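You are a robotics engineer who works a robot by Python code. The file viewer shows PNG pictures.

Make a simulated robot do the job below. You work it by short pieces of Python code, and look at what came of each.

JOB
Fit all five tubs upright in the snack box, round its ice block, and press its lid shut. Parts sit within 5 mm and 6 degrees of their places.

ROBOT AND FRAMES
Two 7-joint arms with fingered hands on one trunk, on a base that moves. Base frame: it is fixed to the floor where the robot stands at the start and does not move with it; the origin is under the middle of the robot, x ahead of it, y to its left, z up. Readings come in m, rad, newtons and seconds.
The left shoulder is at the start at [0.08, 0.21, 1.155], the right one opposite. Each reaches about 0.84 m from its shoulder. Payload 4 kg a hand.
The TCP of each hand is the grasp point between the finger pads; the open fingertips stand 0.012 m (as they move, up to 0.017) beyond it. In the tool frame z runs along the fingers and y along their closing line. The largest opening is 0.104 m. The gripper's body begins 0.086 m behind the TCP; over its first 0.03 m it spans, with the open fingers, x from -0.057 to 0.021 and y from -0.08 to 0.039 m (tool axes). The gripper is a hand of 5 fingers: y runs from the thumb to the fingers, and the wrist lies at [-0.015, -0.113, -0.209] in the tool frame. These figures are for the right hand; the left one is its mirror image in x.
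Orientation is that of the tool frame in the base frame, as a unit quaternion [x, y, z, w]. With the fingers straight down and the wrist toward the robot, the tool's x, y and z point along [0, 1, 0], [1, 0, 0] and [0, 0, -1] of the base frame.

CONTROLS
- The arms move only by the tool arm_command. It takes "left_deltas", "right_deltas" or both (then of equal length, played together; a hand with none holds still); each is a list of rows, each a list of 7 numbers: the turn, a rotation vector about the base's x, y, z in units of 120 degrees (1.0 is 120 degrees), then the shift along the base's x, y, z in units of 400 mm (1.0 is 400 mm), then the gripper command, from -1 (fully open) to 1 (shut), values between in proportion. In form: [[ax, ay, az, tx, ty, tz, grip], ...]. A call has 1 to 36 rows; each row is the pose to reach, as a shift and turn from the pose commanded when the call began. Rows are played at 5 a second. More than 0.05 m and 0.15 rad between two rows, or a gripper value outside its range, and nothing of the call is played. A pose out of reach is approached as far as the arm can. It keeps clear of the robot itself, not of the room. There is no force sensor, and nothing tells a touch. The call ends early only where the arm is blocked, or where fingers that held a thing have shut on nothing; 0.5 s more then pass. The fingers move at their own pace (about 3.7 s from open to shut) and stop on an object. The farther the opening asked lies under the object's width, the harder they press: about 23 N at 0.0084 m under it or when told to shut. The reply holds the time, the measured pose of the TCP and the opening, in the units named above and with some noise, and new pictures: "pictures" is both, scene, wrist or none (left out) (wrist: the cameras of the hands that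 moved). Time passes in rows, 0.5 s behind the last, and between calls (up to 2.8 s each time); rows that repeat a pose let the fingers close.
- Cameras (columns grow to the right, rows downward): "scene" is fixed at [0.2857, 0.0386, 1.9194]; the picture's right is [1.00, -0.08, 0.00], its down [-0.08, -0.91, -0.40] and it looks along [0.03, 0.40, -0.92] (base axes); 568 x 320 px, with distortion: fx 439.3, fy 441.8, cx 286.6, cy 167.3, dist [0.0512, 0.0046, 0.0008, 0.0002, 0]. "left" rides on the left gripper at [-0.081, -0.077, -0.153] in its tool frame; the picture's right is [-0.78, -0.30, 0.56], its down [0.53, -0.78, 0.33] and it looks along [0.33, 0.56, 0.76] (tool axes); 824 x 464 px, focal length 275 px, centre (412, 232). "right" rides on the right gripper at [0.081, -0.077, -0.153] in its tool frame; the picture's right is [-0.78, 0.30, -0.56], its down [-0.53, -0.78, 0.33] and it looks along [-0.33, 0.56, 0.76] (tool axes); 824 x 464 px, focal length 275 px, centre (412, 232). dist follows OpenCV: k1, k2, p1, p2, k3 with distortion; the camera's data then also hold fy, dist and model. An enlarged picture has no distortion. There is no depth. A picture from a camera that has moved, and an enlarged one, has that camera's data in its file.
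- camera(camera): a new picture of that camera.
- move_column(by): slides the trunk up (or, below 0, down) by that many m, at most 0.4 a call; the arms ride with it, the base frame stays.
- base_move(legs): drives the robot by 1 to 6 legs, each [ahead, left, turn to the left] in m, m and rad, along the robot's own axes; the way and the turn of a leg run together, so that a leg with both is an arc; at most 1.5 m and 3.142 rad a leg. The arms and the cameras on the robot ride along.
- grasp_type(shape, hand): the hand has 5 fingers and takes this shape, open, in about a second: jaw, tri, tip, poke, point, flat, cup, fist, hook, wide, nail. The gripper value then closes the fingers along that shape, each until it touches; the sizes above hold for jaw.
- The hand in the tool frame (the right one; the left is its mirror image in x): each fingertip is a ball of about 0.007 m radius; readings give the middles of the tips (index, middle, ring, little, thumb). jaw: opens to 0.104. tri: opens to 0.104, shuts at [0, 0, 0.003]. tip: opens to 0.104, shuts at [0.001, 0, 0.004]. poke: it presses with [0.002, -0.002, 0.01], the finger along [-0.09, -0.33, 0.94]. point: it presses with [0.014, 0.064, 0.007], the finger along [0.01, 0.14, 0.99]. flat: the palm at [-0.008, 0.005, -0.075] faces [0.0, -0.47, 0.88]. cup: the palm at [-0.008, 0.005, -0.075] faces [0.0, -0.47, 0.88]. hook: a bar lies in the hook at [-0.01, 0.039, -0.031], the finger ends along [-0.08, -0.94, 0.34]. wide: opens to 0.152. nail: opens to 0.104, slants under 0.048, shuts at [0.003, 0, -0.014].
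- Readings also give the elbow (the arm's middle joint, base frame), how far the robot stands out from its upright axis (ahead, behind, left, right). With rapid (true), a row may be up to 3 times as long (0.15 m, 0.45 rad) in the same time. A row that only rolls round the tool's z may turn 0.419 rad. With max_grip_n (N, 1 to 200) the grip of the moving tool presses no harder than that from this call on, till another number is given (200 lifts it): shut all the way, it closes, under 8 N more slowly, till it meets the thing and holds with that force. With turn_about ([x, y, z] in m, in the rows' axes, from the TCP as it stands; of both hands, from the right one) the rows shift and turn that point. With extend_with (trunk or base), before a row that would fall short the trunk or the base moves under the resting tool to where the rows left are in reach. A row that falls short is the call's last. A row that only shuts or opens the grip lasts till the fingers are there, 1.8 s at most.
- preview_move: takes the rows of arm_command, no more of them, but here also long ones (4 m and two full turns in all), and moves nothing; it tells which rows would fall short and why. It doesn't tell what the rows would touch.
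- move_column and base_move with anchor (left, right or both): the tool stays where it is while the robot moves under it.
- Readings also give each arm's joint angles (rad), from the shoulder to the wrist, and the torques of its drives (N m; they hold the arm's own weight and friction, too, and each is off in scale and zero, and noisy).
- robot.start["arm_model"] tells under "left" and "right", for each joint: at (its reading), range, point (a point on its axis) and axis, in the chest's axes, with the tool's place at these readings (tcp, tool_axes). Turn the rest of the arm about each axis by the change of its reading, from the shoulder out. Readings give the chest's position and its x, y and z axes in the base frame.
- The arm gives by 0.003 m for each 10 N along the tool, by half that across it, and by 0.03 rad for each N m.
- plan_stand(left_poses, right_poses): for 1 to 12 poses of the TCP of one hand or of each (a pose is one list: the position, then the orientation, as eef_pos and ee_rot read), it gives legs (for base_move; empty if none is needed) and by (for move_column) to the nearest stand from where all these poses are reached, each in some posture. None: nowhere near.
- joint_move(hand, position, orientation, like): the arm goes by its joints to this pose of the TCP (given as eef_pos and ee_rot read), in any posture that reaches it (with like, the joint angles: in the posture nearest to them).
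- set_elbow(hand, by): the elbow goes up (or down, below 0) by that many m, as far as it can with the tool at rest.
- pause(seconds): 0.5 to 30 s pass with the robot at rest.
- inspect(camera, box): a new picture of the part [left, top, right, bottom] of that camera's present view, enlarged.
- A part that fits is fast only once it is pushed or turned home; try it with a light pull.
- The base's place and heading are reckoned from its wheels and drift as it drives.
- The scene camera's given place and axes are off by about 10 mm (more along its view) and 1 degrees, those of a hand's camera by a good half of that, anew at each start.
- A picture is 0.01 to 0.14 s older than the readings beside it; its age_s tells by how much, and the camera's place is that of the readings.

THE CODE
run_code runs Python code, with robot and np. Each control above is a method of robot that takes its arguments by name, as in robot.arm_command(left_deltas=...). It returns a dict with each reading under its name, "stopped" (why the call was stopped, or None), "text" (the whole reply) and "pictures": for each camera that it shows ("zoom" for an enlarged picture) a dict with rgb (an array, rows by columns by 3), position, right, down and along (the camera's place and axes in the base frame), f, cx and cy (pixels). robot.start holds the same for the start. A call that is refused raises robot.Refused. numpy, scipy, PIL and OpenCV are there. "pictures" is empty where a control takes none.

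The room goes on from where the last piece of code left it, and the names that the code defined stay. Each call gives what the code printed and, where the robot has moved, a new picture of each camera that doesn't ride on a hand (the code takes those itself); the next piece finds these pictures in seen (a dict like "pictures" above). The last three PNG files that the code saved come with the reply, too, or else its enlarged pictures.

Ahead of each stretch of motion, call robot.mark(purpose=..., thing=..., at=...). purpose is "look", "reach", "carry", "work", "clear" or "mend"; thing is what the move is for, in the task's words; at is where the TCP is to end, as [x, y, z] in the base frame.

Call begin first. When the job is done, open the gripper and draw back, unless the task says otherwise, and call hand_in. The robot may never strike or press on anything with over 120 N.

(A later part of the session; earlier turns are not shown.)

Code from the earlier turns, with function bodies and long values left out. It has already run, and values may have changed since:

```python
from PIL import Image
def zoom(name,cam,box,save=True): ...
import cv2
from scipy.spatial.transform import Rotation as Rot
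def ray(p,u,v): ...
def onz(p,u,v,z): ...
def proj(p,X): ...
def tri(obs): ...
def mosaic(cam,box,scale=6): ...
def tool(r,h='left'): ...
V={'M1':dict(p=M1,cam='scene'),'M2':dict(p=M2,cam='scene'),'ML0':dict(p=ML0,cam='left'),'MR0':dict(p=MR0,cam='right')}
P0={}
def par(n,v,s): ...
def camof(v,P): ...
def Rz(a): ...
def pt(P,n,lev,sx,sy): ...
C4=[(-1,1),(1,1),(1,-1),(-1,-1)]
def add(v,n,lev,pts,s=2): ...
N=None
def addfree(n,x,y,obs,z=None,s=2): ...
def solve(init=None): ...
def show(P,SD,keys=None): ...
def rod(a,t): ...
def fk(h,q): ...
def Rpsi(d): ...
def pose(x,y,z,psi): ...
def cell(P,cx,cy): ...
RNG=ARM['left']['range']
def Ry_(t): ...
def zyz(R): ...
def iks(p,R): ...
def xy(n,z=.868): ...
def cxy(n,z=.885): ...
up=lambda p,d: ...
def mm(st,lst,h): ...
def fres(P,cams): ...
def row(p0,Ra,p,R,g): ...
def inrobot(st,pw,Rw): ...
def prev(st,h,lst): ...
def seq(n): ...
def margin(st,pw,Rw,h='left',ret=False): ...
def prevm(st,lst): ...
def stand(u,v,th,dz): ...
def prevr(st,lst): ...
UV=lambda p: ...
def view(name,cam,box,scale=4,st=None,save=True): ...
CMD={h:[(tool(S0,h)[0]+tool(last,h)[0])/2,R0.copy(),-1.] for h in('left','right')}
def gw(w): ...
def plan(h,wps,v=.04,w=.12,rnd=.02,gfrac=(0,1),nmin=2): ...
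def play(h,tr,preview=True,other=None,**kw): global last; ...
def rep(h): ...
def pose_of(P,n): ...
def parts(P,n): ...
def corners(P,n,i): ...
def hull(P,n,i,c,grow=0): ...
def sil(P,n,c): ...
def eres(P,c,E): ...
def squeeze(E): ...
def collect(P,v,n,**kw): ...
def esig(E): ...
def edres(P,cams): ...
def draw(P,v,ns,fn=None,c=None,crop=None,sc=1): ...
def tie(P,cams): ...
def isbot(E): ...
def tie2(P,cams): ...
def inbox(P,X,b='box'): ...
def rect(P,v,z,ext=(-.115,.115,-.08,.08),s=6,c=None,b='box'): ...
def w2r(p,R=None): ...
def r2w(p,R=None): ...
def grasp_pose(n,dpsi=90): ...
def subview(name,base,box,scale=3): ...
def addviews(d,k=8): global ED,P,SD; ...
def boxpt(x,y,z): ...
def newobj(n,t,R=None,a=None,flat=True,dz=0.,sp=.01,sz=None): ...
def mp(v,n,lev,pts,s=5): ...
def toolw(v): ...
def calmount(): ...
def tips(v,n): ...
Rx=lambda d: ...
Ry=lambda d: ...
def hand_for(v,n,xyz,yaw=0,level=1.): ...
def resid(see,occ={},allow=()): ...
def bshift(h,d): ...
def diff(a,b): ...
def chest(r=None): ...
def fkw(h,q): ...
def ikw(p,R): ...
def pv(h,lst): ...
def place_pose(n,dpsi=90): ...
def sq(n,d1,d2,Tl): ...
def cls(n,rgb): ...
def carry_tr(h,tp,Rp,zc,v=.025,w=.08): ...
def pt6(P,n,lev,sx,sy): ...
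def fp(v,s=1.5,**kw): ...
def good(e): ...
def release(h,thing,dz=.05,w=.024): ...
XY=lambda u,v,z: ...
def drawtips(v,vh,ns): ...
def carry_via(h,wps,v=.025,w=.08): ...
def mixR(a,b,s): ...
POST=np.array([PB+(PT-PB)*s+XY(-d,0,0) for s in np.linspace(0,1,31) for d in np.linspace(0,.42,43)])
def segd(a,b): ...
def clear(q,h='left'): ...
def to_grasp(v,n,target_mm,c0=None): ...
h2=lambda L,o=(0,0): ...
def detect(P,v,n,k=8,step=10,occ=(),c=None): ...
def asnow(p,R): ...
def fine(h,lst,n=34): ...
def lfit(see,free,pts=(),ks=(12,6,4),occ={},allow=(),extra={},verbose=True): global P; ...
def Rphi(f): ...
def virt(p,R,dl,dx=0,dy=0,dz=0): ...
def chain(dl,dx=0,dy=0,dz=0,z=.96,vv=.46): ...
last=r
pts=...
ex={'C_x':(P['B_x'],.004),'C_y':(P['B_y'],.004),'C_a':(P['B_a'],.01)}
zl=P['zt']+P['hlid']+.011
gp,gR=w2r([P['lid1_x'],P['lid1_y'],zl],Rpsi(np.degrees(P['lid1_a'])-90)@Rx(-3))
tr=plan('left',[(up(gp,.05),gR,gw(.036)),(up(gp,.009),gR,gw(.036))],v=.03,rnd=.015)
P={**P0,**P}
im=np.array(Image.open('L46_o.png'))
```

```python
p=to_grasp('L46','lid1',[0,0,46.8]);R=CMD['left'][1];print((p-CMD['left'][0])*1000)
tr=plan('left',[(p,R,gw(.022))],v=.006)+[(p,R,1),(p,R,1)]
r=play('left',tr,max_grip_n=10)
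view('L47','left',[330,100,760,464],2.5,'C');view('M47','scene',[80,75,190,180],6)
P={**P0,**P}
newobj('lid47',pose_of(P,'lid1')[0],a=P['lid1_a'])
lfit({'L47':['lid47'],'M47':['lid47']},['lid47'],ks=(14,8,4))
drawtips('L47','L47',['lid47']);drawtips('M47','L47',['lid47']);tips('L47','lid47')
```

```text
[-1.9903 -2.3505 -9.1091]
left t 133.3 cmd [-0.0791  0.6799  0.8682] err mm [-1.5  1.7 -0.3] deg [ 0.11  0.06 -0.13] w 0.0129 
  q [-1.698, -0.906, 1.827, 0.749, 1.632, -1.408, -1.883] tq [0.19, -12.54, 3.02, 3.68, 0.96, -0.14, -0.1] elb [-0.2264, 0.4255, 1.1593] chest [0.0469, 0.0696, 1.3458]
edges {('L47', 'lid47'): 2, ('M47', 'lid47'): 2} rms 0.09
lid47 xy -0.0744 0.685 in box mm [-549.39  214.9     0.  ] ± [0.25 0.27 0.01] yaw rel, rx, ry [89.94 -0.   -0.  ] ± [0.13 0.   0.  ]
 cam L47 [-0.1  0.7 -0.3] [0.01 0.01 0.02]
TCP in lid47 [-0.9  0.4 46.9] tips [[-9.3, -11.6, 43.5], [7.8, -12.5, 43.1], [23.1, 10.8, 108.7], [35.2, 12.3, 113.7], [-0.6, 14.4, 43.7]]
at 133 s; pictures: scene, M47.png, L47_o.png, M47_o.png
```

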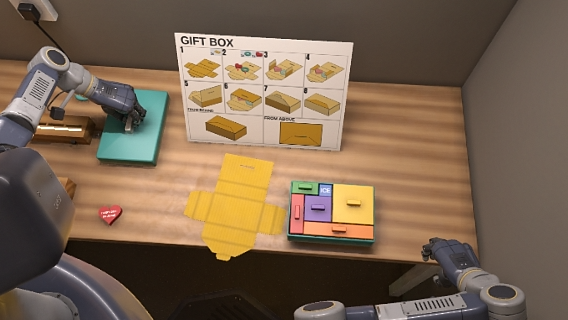

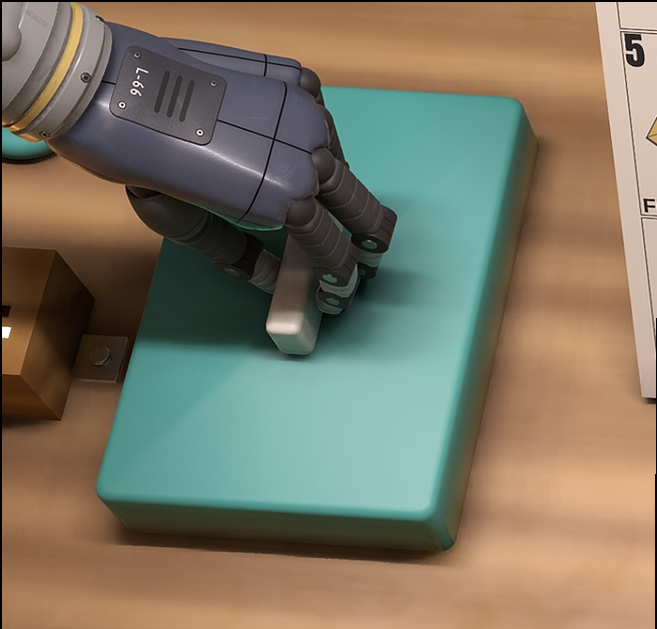

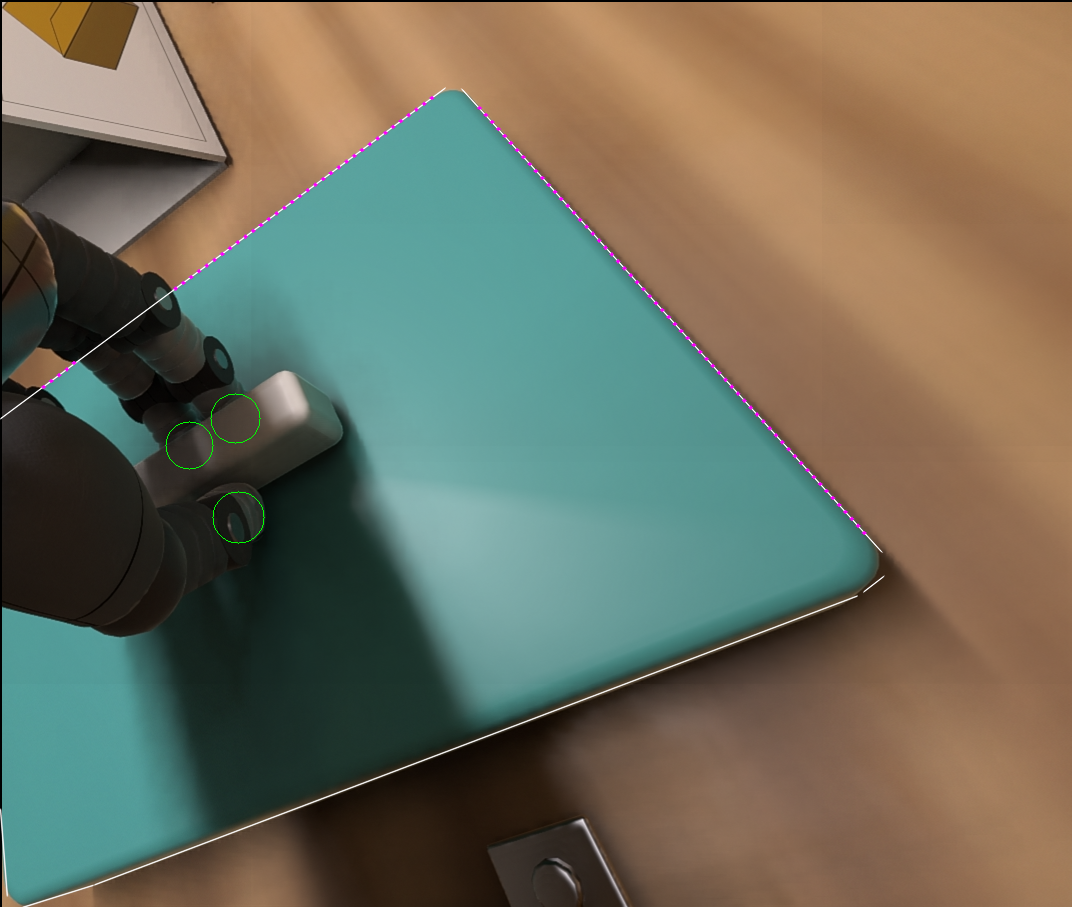

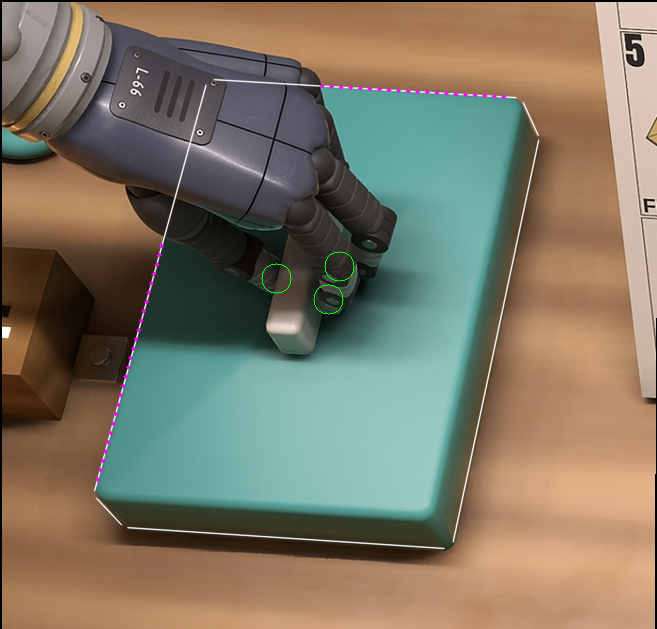

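```python
pp,pR=hand_for('L47','lid47',(0,0,.039),yaw=180)
robot.mark(purpose='carry',thing='lid',at=pp.tolist())
c0,R,_=CMD['left']
r=play('left',[(up(c0,x),R,1) for x in(.002,.006,.013,.02)])
view('L48','left',[330,100,760,464],2.5,'C');view('M48','scene',[75,70,185,175],6)
P={**P0,**P}
newobj('lid48',up(pose_of(P,'lid47')[0],.019),a=P['lid47_a'],flat=False)
lfit({'L48':['lid48'],'M48':['lid48']},['lid48'],ks=(14,8,4))
drawtips('L48','L48',['lid48']);drawtips('M48','L48',['lid48']);tips('L48','lid48');diff('L47','L48')
```

```text
left t 134.5 cmd [-0.0791  0.6799  0.8882] err mm [ 0.8 -0.5 -0.3] deg [ 0.04  0.15 -0.14] w 0.0129 
  q [-1.662, -0.922, 1.82, 0.827, 1.627, -1.431, -1.826] tq [0.33, -12.42, 3.51, 4.09, 1.2, -0.33, -0.08] elb [-0.2348, 0.425, 1.159] chest [0.0457, 0.0717, 1.3463]
edges {('L48', 'lid48'): 2, ('M48', 'lid48'): 2} rms 0.1
lid48 xy -0.0745 0.6847 in box mm [-549.42  214.61   19.7 ] ± [0.51 0.78 1.03] yaw rel, rx, ry [89.97  0.14 -0.19] ± [0.13 0.53 0.21]
 cam L48 [0.6 0.9 0.3] [ 0.03 -0.02  0.  ]
TCP in lid48 [-1.   0.2 46.7] tips [[-9.4, -11.8, 43.4], [7.7, -12.6, 42.9], [24.1, 7.4, 112.4], [36.5, 10.2, 115.8], [-0.7, 14.3, 43.5]]
at 134 s; pictures: scene, L48_o.png, M48_o.png, d.png
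```

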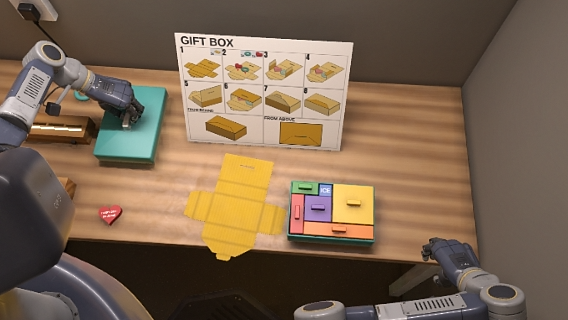

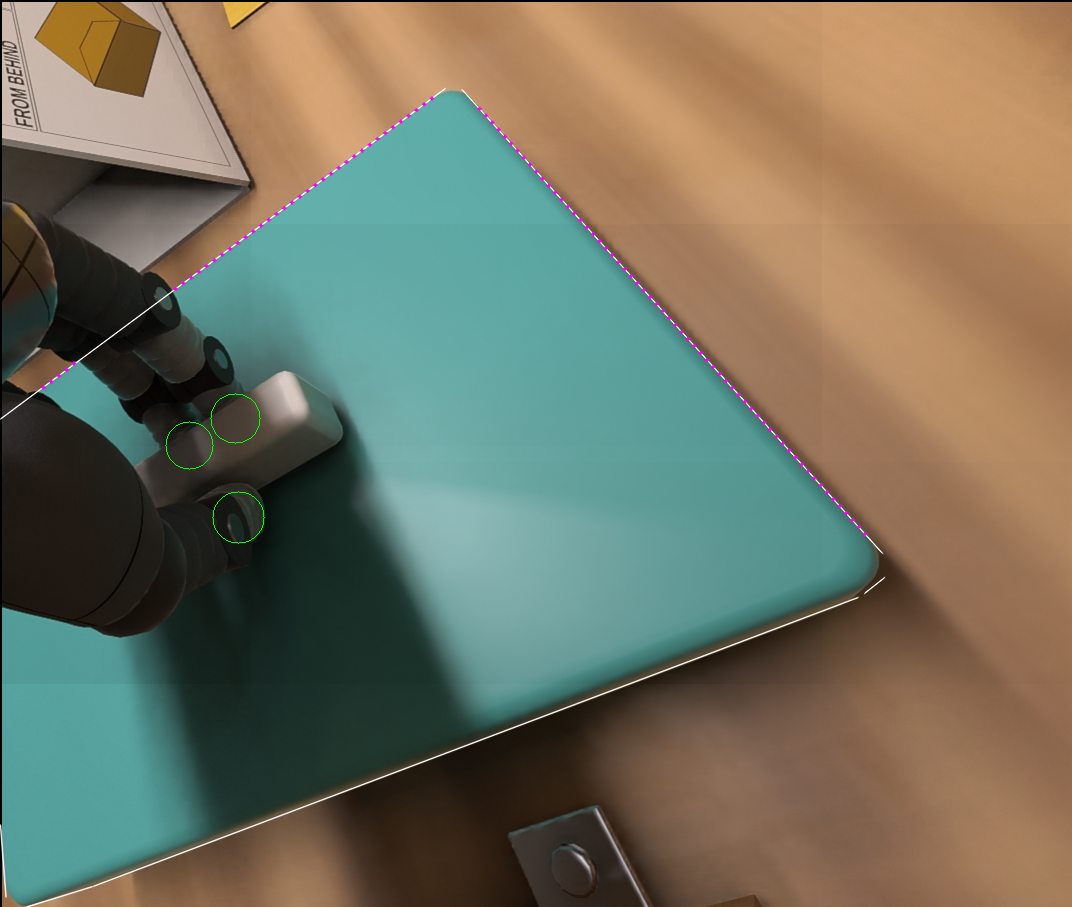

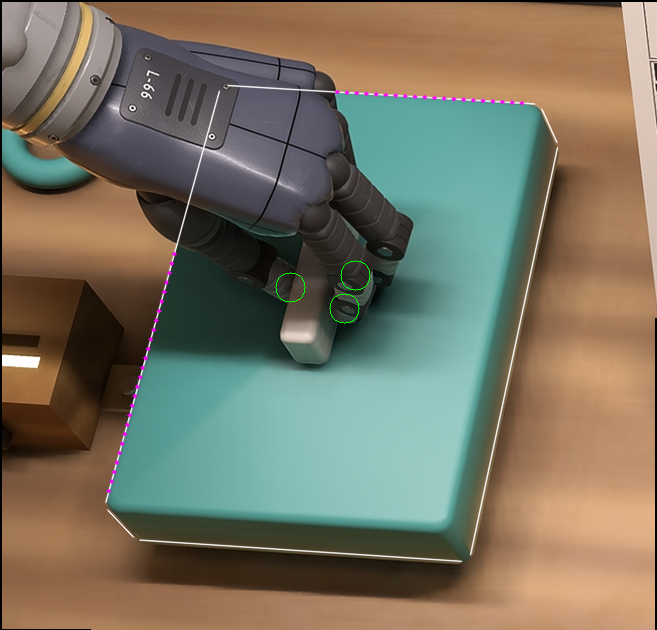

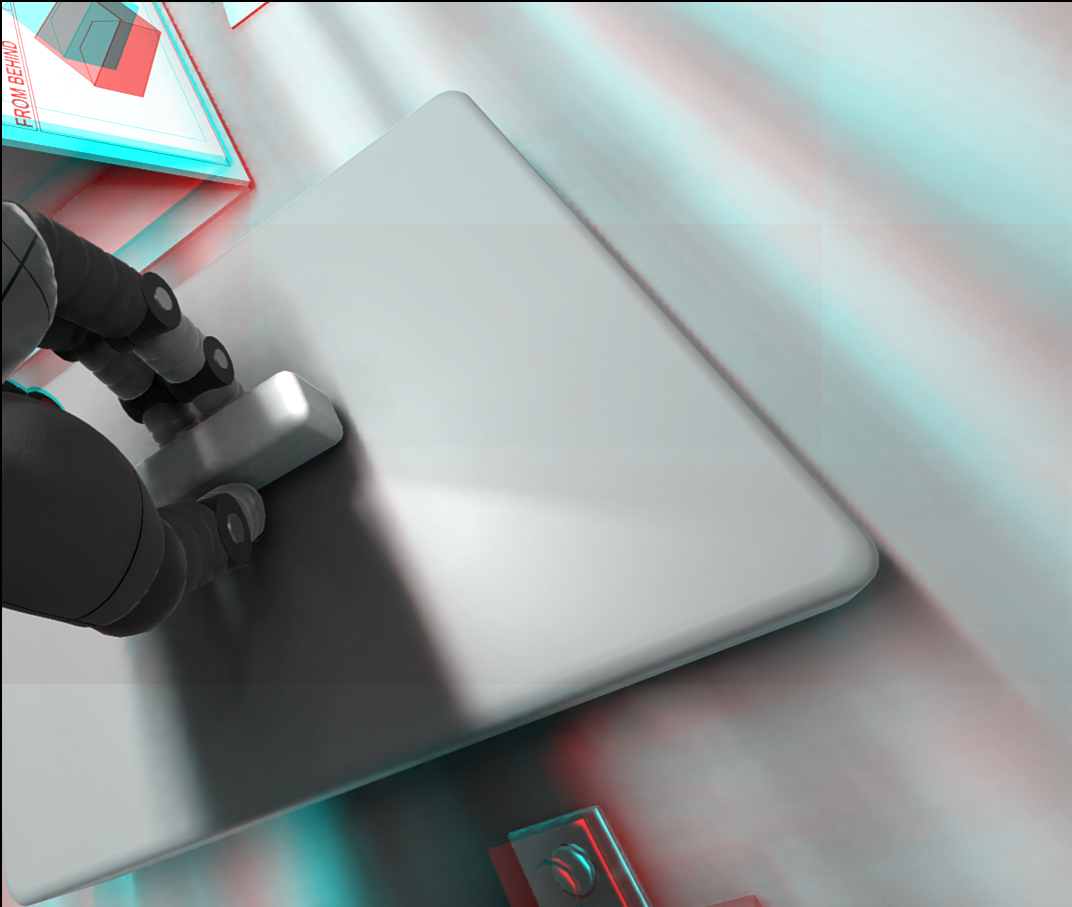

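```python
hp=up(pp,.023)
def lidpts(p,R):
    p,R=r2w(p,R);Rl=R@Rx(3)
    g=np.array([[x,y,z] for x in np.linspace(-.11,.11,12) for y in np.linspace(-.076,.076,9) for z in(.011,.047)])
    return p+g@Rl.T
def mk(z=.962,vv=.47,f1=22,f2=62):
    wp=[w2r(XY(-.185,.63,.935),Rphi(2)@Rx(-3)),w2r(XY(-.14,.54,z),Rphi(f1)@Rx(-3)),w2r(XY(0.02,vv,z),Rphi(f2)@Rx(-3)),(np.r_[hp[:2],z],pR),(hp,pR)]
    return plan('left',[(p,R,1) for p,R in wp],v=.024,w=.08,rnd=.02)
tr=mk();print(len(tr),pv('left',[(p,R) for p,R,g in tr]))
for p,R,g in tr:
    X=lidpts(p,R);U=np.array([UV(x) for x in X]);q,E=ikw(p,R);ok=((q>RNG[:,0])&(q<RNG[:,1])).all(1)
    print(UV(r2w(p)).round(3),'post',np.linalg.norm(X[:,None]-POST[None],axis=2).min().round(3),'u',U[:,0].min().round(3),U[:,0].max().round(3),'vmin',U[:,1].min().round(3),'z',U[:,2].min().round(3),ok.sum(),q[ok][:,3].mean().round(2),'elbz',E[ok][:,2].min().round(3))
```

```text
33 every row is in reach
[-0.195  0.654  0.895] post 0.072 u -0.271 -0.118 vmin 0.544 z 0.848 110 0.87 elbz 1.094
[-0.191  0.646  0.908] post 0.07 u -0.269 -0.114 vmin 0.535 z 0.861 111 0.97 elbz 1.089
[-0.186  0.633  0.927] post 0.065 u -0.266 -0.106 vmin 0.521 z 0.88 102 1.11 elbz 1.081
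[-0.178  0.616  0.939] post 0.061 u -0.264 -0.093 vmin 0.5 z 0.892 96 1.25 elbz 1.071
[-0.168  0.596  0.945] post 0.057 u -0.261 -0.075 vmin 0.475 z 0.898 89 1.41 elbz 1.061
[-0.158  0.575  0.951] post 0.056 u -0.258 -0.057 vmin 0.45 z 0.904 74 1.55 elbz 1.053
[-0.147  0.555  0.957] post 0.059 u -0.255 -0.04 vmin 0.427 z 0.91 68 1.68 elbz 1.048
[-0.134  0.539  0.961] post 0.059 u -0.247 -0.021 vmin 0.408 z 0.914 64 1.8 elbz 1.046
[-0.117  0.53   0.962] post 0.056 u -0.235 0.002 vmin 0.397 z 0.915 65 1.89 elbz 1.046
[-0.099  0.522  0.962] post 0.052 u -0.222 0.024 vmin 0.388 z 0.915 72 1.97 elbz 1.048
[-0.08   0.514  0.962] post 0.05 u -0.207 0.046 vmin 0.38 z 0.915 75 2.04 elbz 1.053
[-0.062  0.506  0.962] post 0.049 u -0.192 0.067 vmin 0.373 z 0.915 72 2.11 elbz 1.06
[-0.044  0.498  0.962] post 0.052 u -0.176 0.088 vmin 0.367 z 0.915 66 2.16 elbz 1.069
[-0.026  0.49   0.962] post 0.057 u -0.159 0.107 vmin 0.361 z 0.915 66 2.21 elbz 1.08
[-0.008  0.482  0.962] post 0.065 u -0.141 0.126 vmin 0.357 z 0.915 55 2.24 elbz 1.089
[0.011 0.474 0.962] post 0.075 u -0.123 0.144 vmin 0.353 z 0.915 46 2.26 elbz 1.096
[0.032 0.469 0.962] post 0.083 u -0.101 0.164 vmin 0.352 z 0.915 48 2.25 elbz 1.093
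[0.055 0.467 0.962] post 0.086 u -0.077 0.187 vmin 0.352 z 0.915 49 2.22 elbz 1.084
[0.079 0.466 0.962] post 0.09 u -0.052 0.21 vmin 0.352 z 0.915 60 2.19 elbz 1.074
[0.103 0.464 0.962] post 0.094 u -0.027 0.233 vmin 0.353 z 0.915 75 2.14 elbz 1.064
[0.126 0.462 0.962] post 0.098 u -0.002 0.255 vmin 0.354 z 0.915 79 2.08 elbz 1.056
[0.15  0.46  0.962] post 0.102 u 0.023 0.278 vmin 0.355 z 0.915 84 2.01 elbz 1.051
[0.174 0.458 0.962] post 0.106 u 0.048 0.3 vmin 0.356 z 0.915 83 1.94 elbz 1.047
[0.198 0.456 0.962] post 0.11 u 0.073 0.322 vmin 0.357 z 0.915 88 1.86 elbz 1.045
[0.221 0.455 0.962] post 0.114 u 0.099 0.344 vmin 0.359 z 0.915 104 1.77 elbz 1.046
[0.245 0.453 0.962] post 0.119 u 0.124 0.366 vmin 0.36 z 0.915 114 1.68 elbz 1.049
[0.269 0.451 0.962] post 0.123 u 0.15 0.388 vmin 0.362 z 0.915 110 1.58 elbz 1.054
[0.293 0.449 0.962] post 0.128 u 0.176 0.409 vmin 0.363 z 0.915 108 1.47 elbz 1.061
[0.317 0.447 0.962] post 0.133 u 0.202 0.431 vmin 0.365 z 0.915 108 1.35 elbz 1.07
[0.34  0.446 0.962] post 0.137 u 0.228 0.452 vmin 0.367 z 0.915 106 1.22 elbz 1.081
[0.354 0.445 0.952] post 0.135 u 0.243 0.464 vmin 0.368 z 0.905 105 1.12 elbz 1.088
[0.356 0.444 0.938] post 0.129 u 0.246 0.466 vmin 0.368 z 0.891 103 1.08 elbz 1.088
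[0.356 0.444 0.93 ] post 0.125 u 0.246 0.466 vmin 0.368 z 0.883 105 1.06 elbz 1.087
at 134 s; pictures: scene
```

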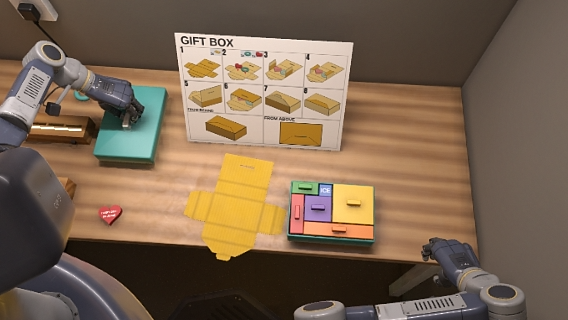

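```python
r=play('left',tr)
view('L49','left',[330,100,760,464],2.5,'C');view('R49','right',[130,0,470,190],3.5,'C');view('M49','scene',[265,160,395,260],6)
P={**P0,**P}
newobj('lid49',boxpt(0,0,.062),a=P['box_a']+np.pi,flat=False)
draw(P,'L49',['lid49','box']);draw(P,'R49',['lid49','box']);draw(P,'M49',['lid49','box'])
```

```text
left t 142.3 cmd [0.4276 0.3736 0.9302] err mm [ 0.5  0.5 -0.1] deg [-0.34  0.18 -0.07] w 0.0112 
  q [-0.684, 0.614, -0.346, 1.072, -0.497, -1.613, 1.491] tq [0.43, 14.23, 0.24, 6.4, -1.08, 0.2, -0.11] elb [0.094, 0.2983, 1.0919] chest [0.0493, 0.0686, 1.3457]
at 142 s; pictures: scene, L49_o.png, R49_o.png, M49_o.png
```

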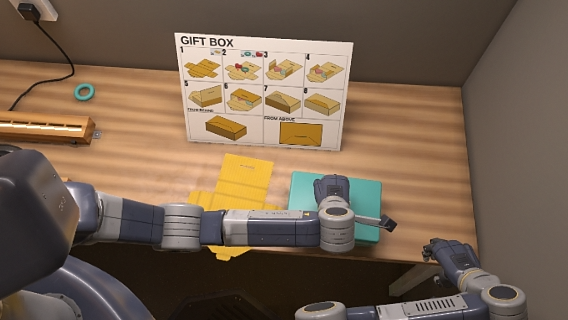

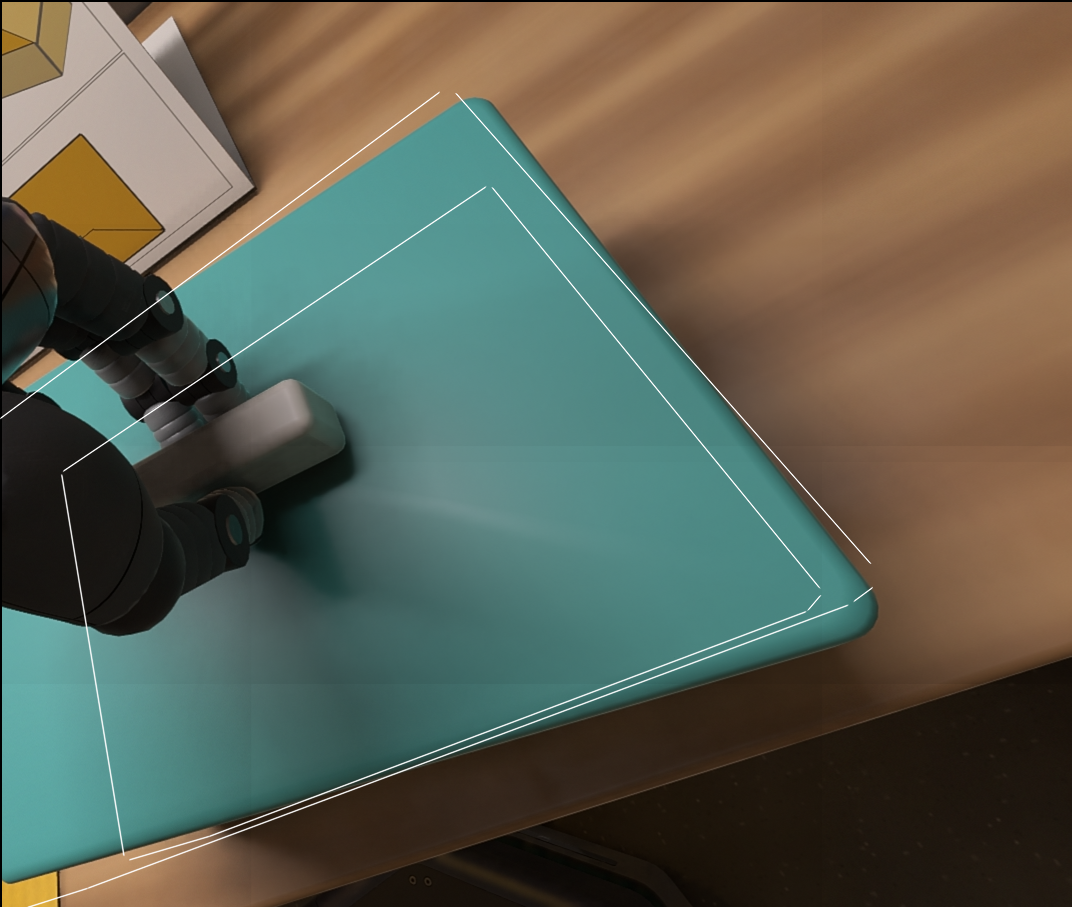

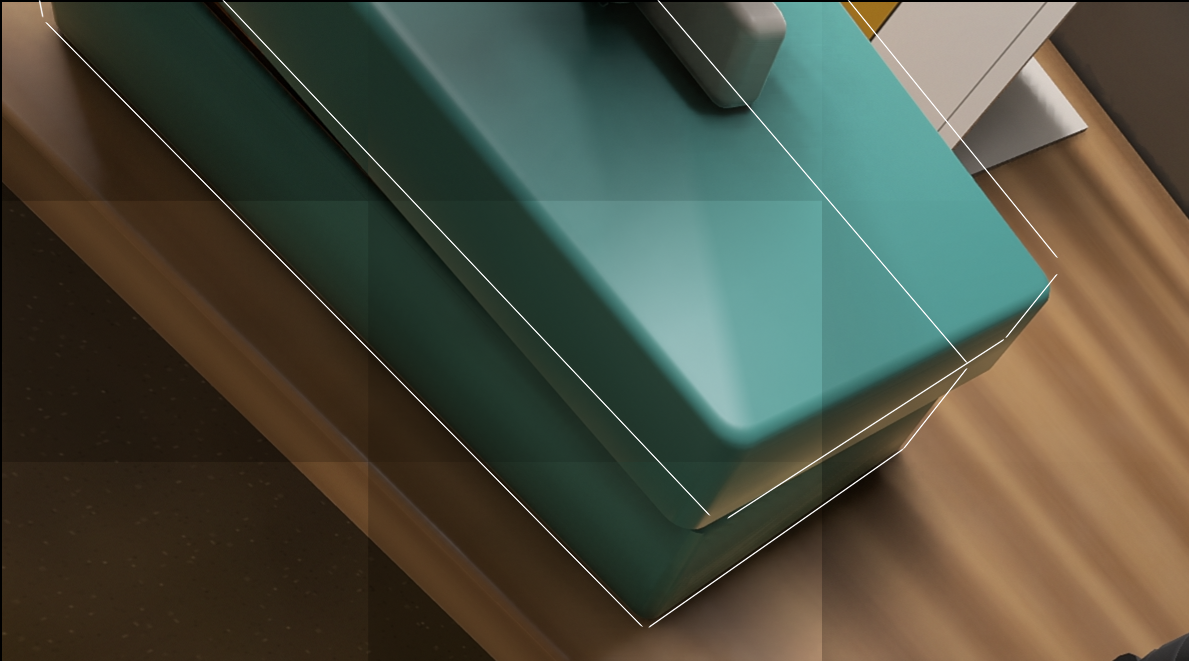

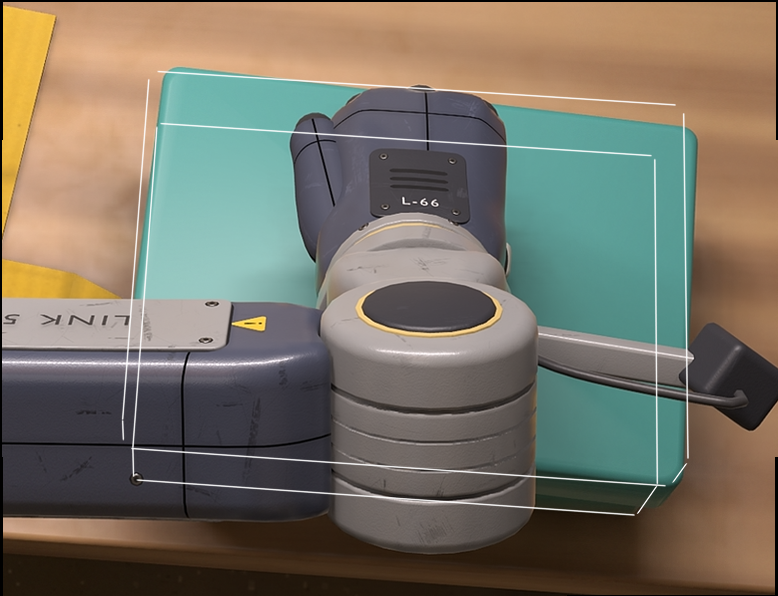

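```python
print(V['L48']['rd']['left_fingertips']);print(last['left_fingertips'])
P['lid49_a']-=np.radians(3.2)
pts=mp('L49','lid49','top',[(890,625),N,N,(480,90)],s=8)+mp('M49','lid49','top',[(688,480),N,(166,65),(698,127)],s=4)+mp('R49','lid49','top',[(738,445),N,N,(1058,285)],s=8)+mp('R49','lid49','bot',[(690,537),N,N,(992,368)],s=6)+fp('L49',pe=(164,230),pf=(232,187),s=2)
lfit({'L49':['lid49'],'M49':['lid49'],'R49':['lid49']},['lid49'],pts=pts,ks=(14,8,4))
drawtips('L49','L49',['lid49']);draw(P,'R49',['lid49','box']);draw(P,'M49',['lid49','box']);tips('L49','lid49')
```

```text
[[-0.0083, 0.0118, 0.004], [0.0088, 0.0126, 0.0045], [0.0251, -0.0038, -0.066], [0.0375, -0.0064, -0.0695], [0.0003, -0.0142, 0.0025]]
[[-0.0089, 0.0122, 0.0043], [0.0088, 0.0126, 0.0045], [0.0251, -0.0038, -0.066], [0.0375, -0.0064, -0.0695], [0.0003, -0.0137, 0.0024]]
edges {('L49', 'lid49'): 2, ('M49', 'lid49'): 3, ('R49', 'lid49'): 1} rms 0.75
lid49 xy 0.4283 0.3714 in box mm [ 1.7  -2.9  61.68] ± [0.24 0.46 0.97] yaw rel, rx, ry [176.82   0.53  -0.64] ± [0.13 0.57 0.2 ]
 cam L49 [ 0.1 -2.4 -0.3] [-0.04 -0.03  0.1 ]
 cam R49 [ 0.1 -0.4  0.1] [-0.   -0.03 -0.01]
TCP in lid49 [-1.5 -0.3 46.2] tips [[-9.7, -13.2, 42.7], [8.0, -12.6, 42.4], [23.8, 8.7, 111.7], [36.1, 12.2, 114.9], [-2.0, 13.2, 43.1]]
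at 142 s; pictures: L49_o.png, R49_o.png, M49_o.png
```

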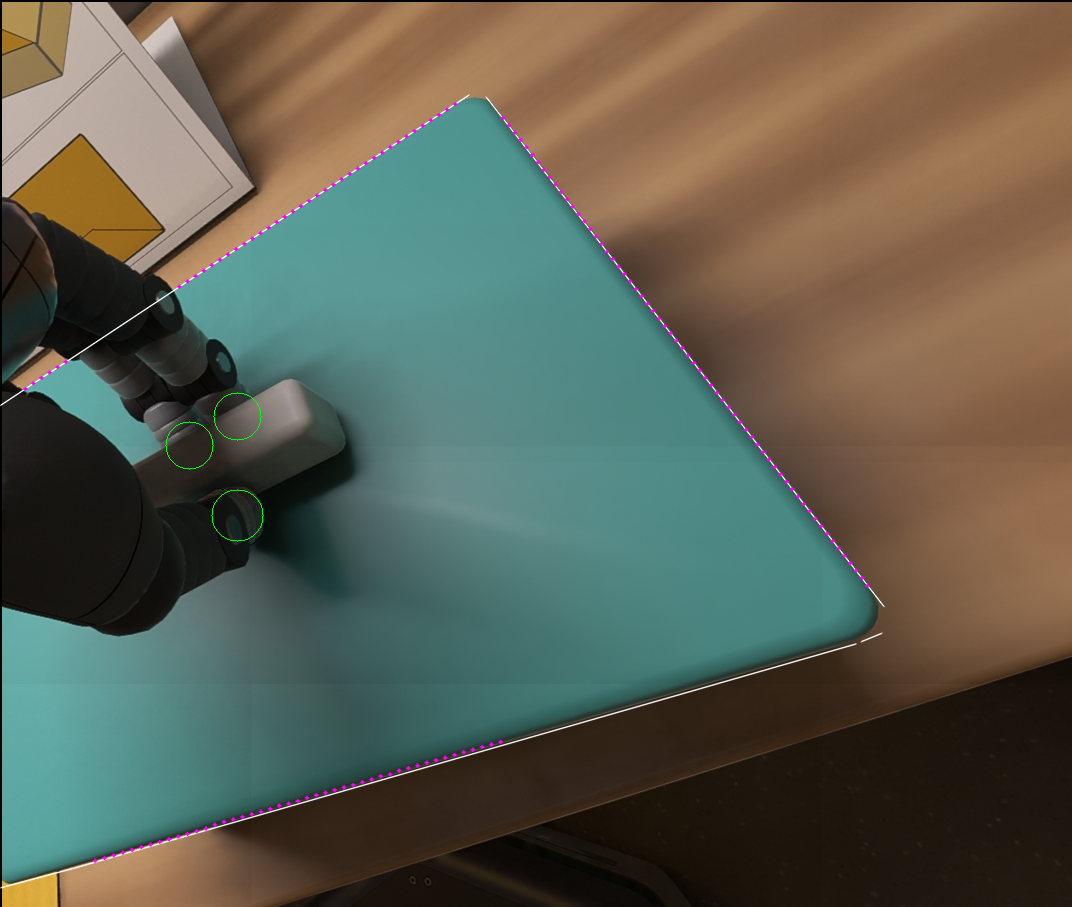

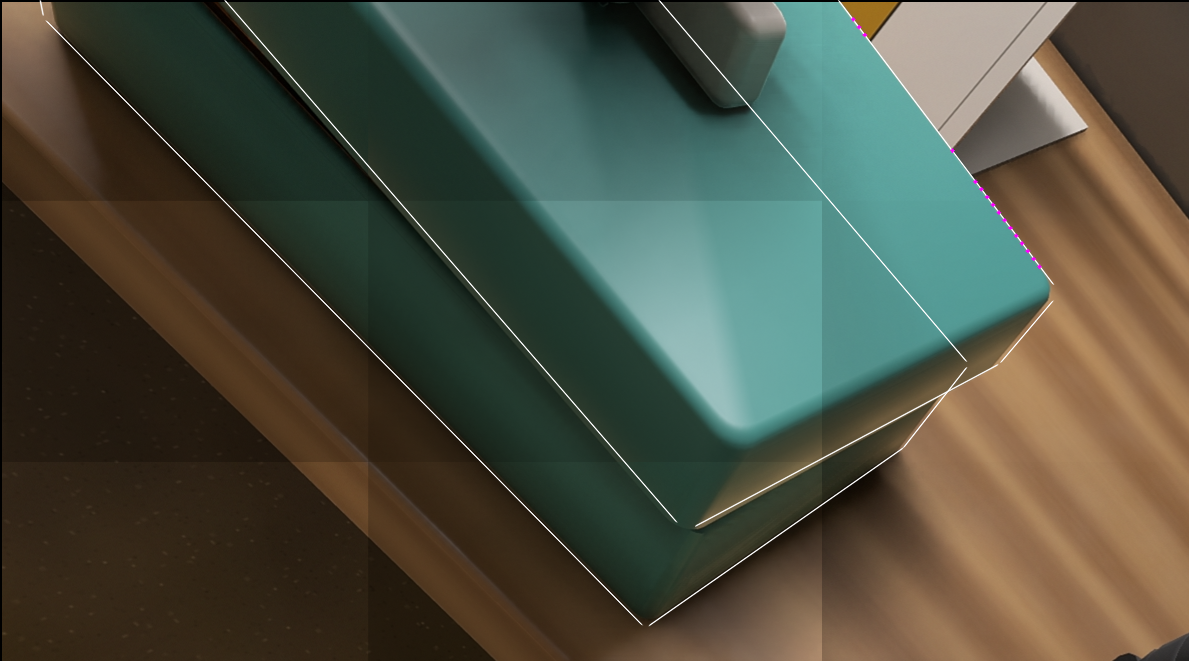

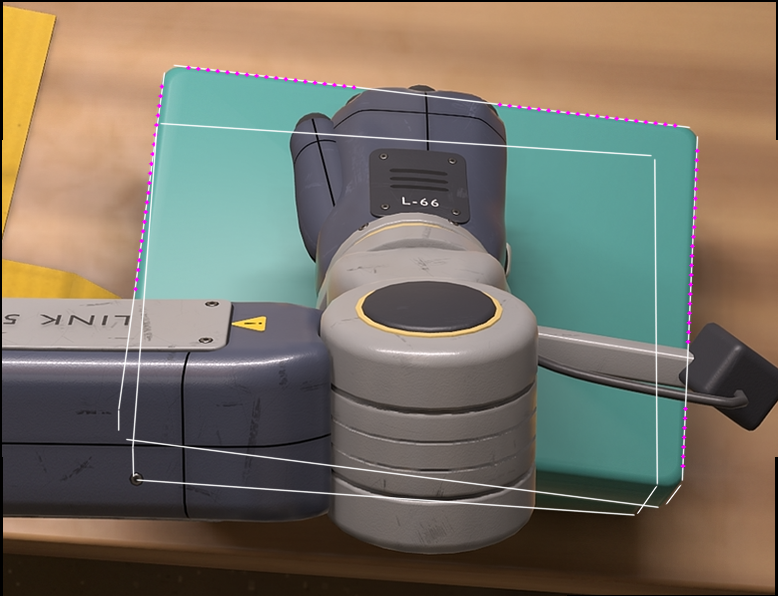

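```python
p,R=hand_for('L49','lid49',(0,0,.0525),yaw=180,level=.7)
print((p-CMD['left'][0])*1000,np.degrees(Rot.from_matrix(R@CMD['left'][1].T).as_rotvec()))
r=play('left',plan('left',[(up(p,.0065),R,1),(p,R,1)],v=.003,w=.02,rnd=.001))
def views(k):
    global P
    view(f'L{k}','left',[330,100,760,464],2.5,'C');view(f'R{k}','right',[130,0,470,190],3.5,'C');view(f'M{k}','scene',[265,160,395,260],6);P={**P0,**P}
views(50)
newobj('lid50',boxpt(0,0,.0525),a=P['box_a']+np.pi,flat=False)
for a in 'tr':
    for i in range(3):
        for c in 'RL': P[f'{c}50_{a}{i}']=P[f'{c}49_{a}{i}']
lfit({'L50':['lid50'],'M50':['lid50'],'R50':['lid50']},['lid50'],ks=(14,8,4))
drawtips('L50','L50',['lid50']);draw(P,'R50',['lid50','box']);draw(P,'M50',['lid50','box']);tips('L50','lid50')
```

```text
[-1.6972  3.0019 -9.1628] [ 0.2704 -0.5115  3.1817]
left t 144.1 cmd [0.4259 0.3766 0.921 ] err mm [-0.3  1.1 -0.5] deg [-0.1  -0.01 -0.16] w 0.012 
  q [-0.693, 0.62, -0.339, 1.03, -0.51, -1.606, 1.553] tq [0.44, 14.13, 0.23, 6.21, -1.07, 0.18, -0.09] elb [0.0966, 0.2979, 1.0905] chest [0.0493, 0.0686, 1.3457]
edges {('L50', 'lid50'): 2, ('M50', 'lid50'): 3, ('R50', 'lid50'): 1} rms 0.33
lid50 xy 0.4281 0.3746 in box mm [ 0.89  0.23 52.76] ± [0.25 0.52 1.11] yaw rel, rx, ry [181.83  -0.47  -0.32] ± [0.17 0.99 0.25]
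 cam R50 [0.  0.3 0.5] [ 0.03 -0.01  0.  ]
 cam L50 [-0.6 -0.2 -0.4] [-0.01  0.05 -0.02]
TCP in lid50 [-1.  -3.2 44.9] tips [[-9.7, -15.8, 41.3], [7.6, -14.6, 41.0], [25.0, 4.2, 110.2], [37.4, 7.2, 113.4], [-2.0, 11.1, 42.2]]
at 144 s; pictures: scene, L50_o.png, R50_o.png, M50_o.png
```

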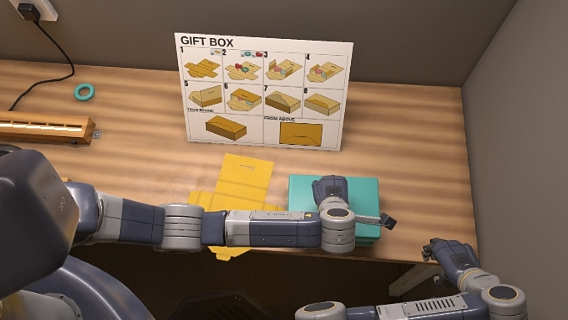

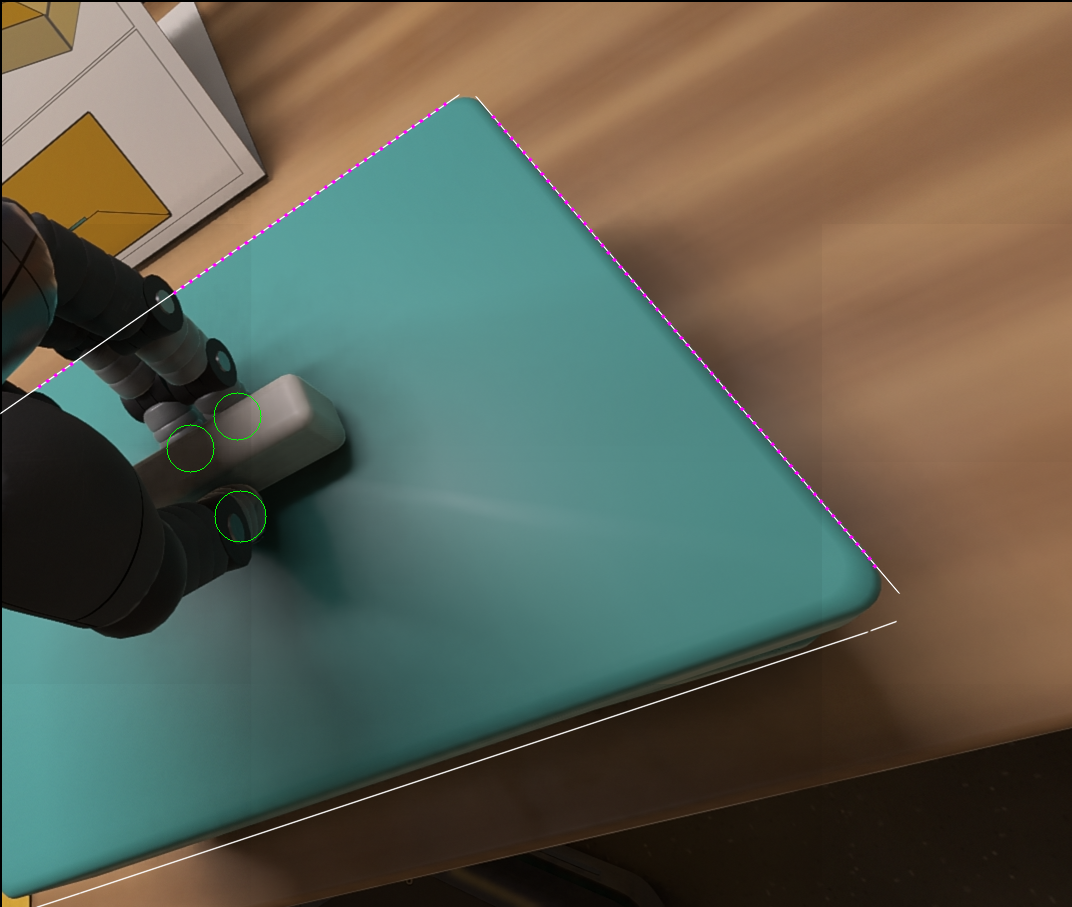

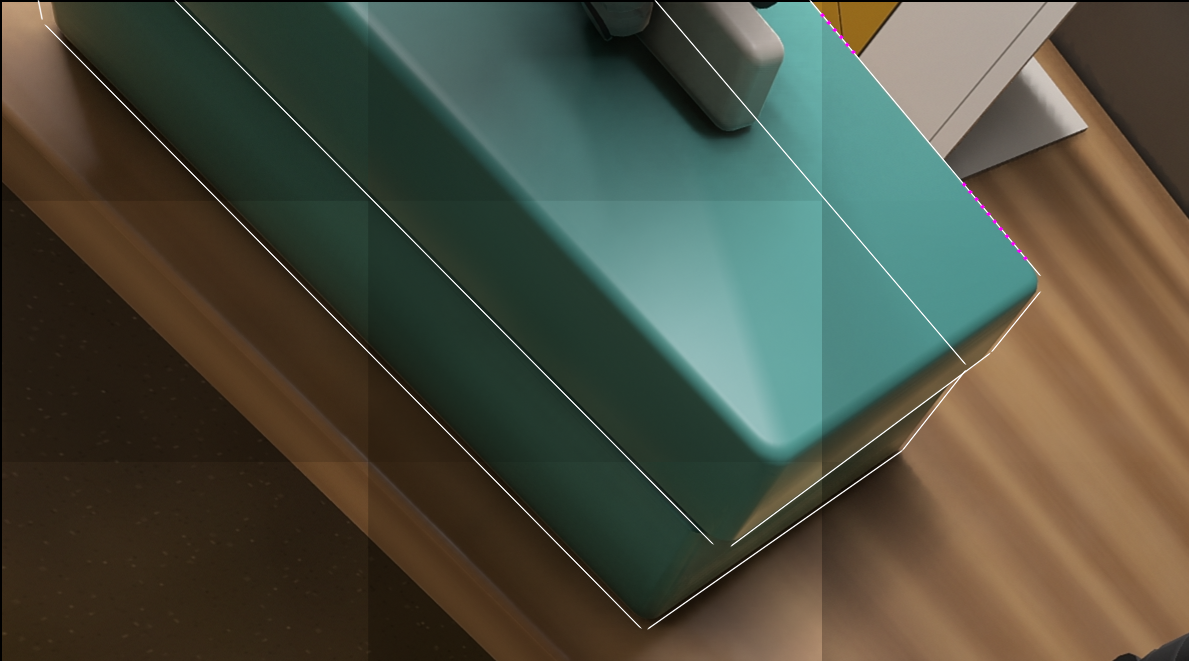

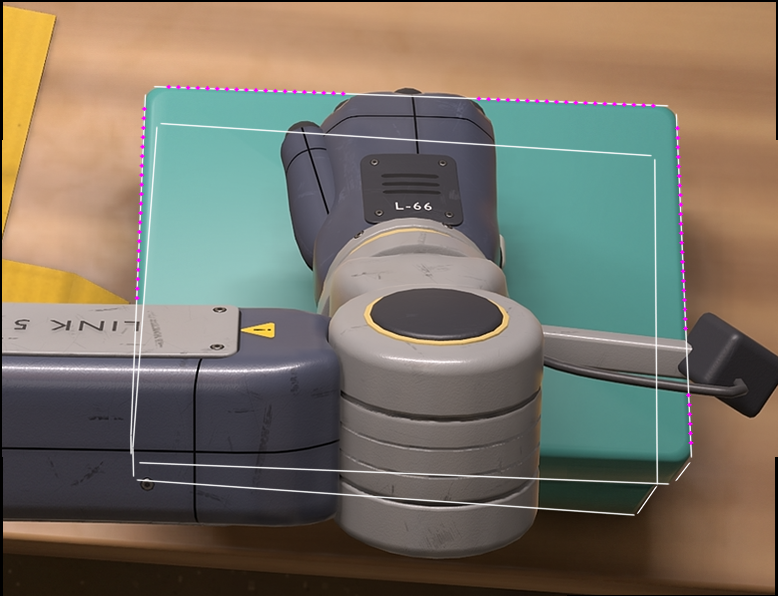

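```python
print(last['left_fingertips'])
m=subview('R50b','R50',[290,60,450,195],6);Image.fromarray((255*(m['rgb']/255.)**.6).astype(np.uint8)).save('a.png')
m=subview('L50b','L50',[560,270,740,400],5);Image.fromarray((255*(m['rgb']/255.)**.6).astype(np.uint8)).save('b.png')
Image.fromarray((255*(V['R50']['p']['rgb']/255.)**.6).astype(np.uint8)).save('c.png')
```

```text
[[-0.0089, 0.0122, 0.0043], [0.0085, 0.0113, 0.0043], [0.0251, -0.0038, -0.066], [0.0375, -0.0064, -0.0695], [-0.0006, -0.0145, 0.002]]
at 144 s; pictures: a.png, b.png, c.png
```

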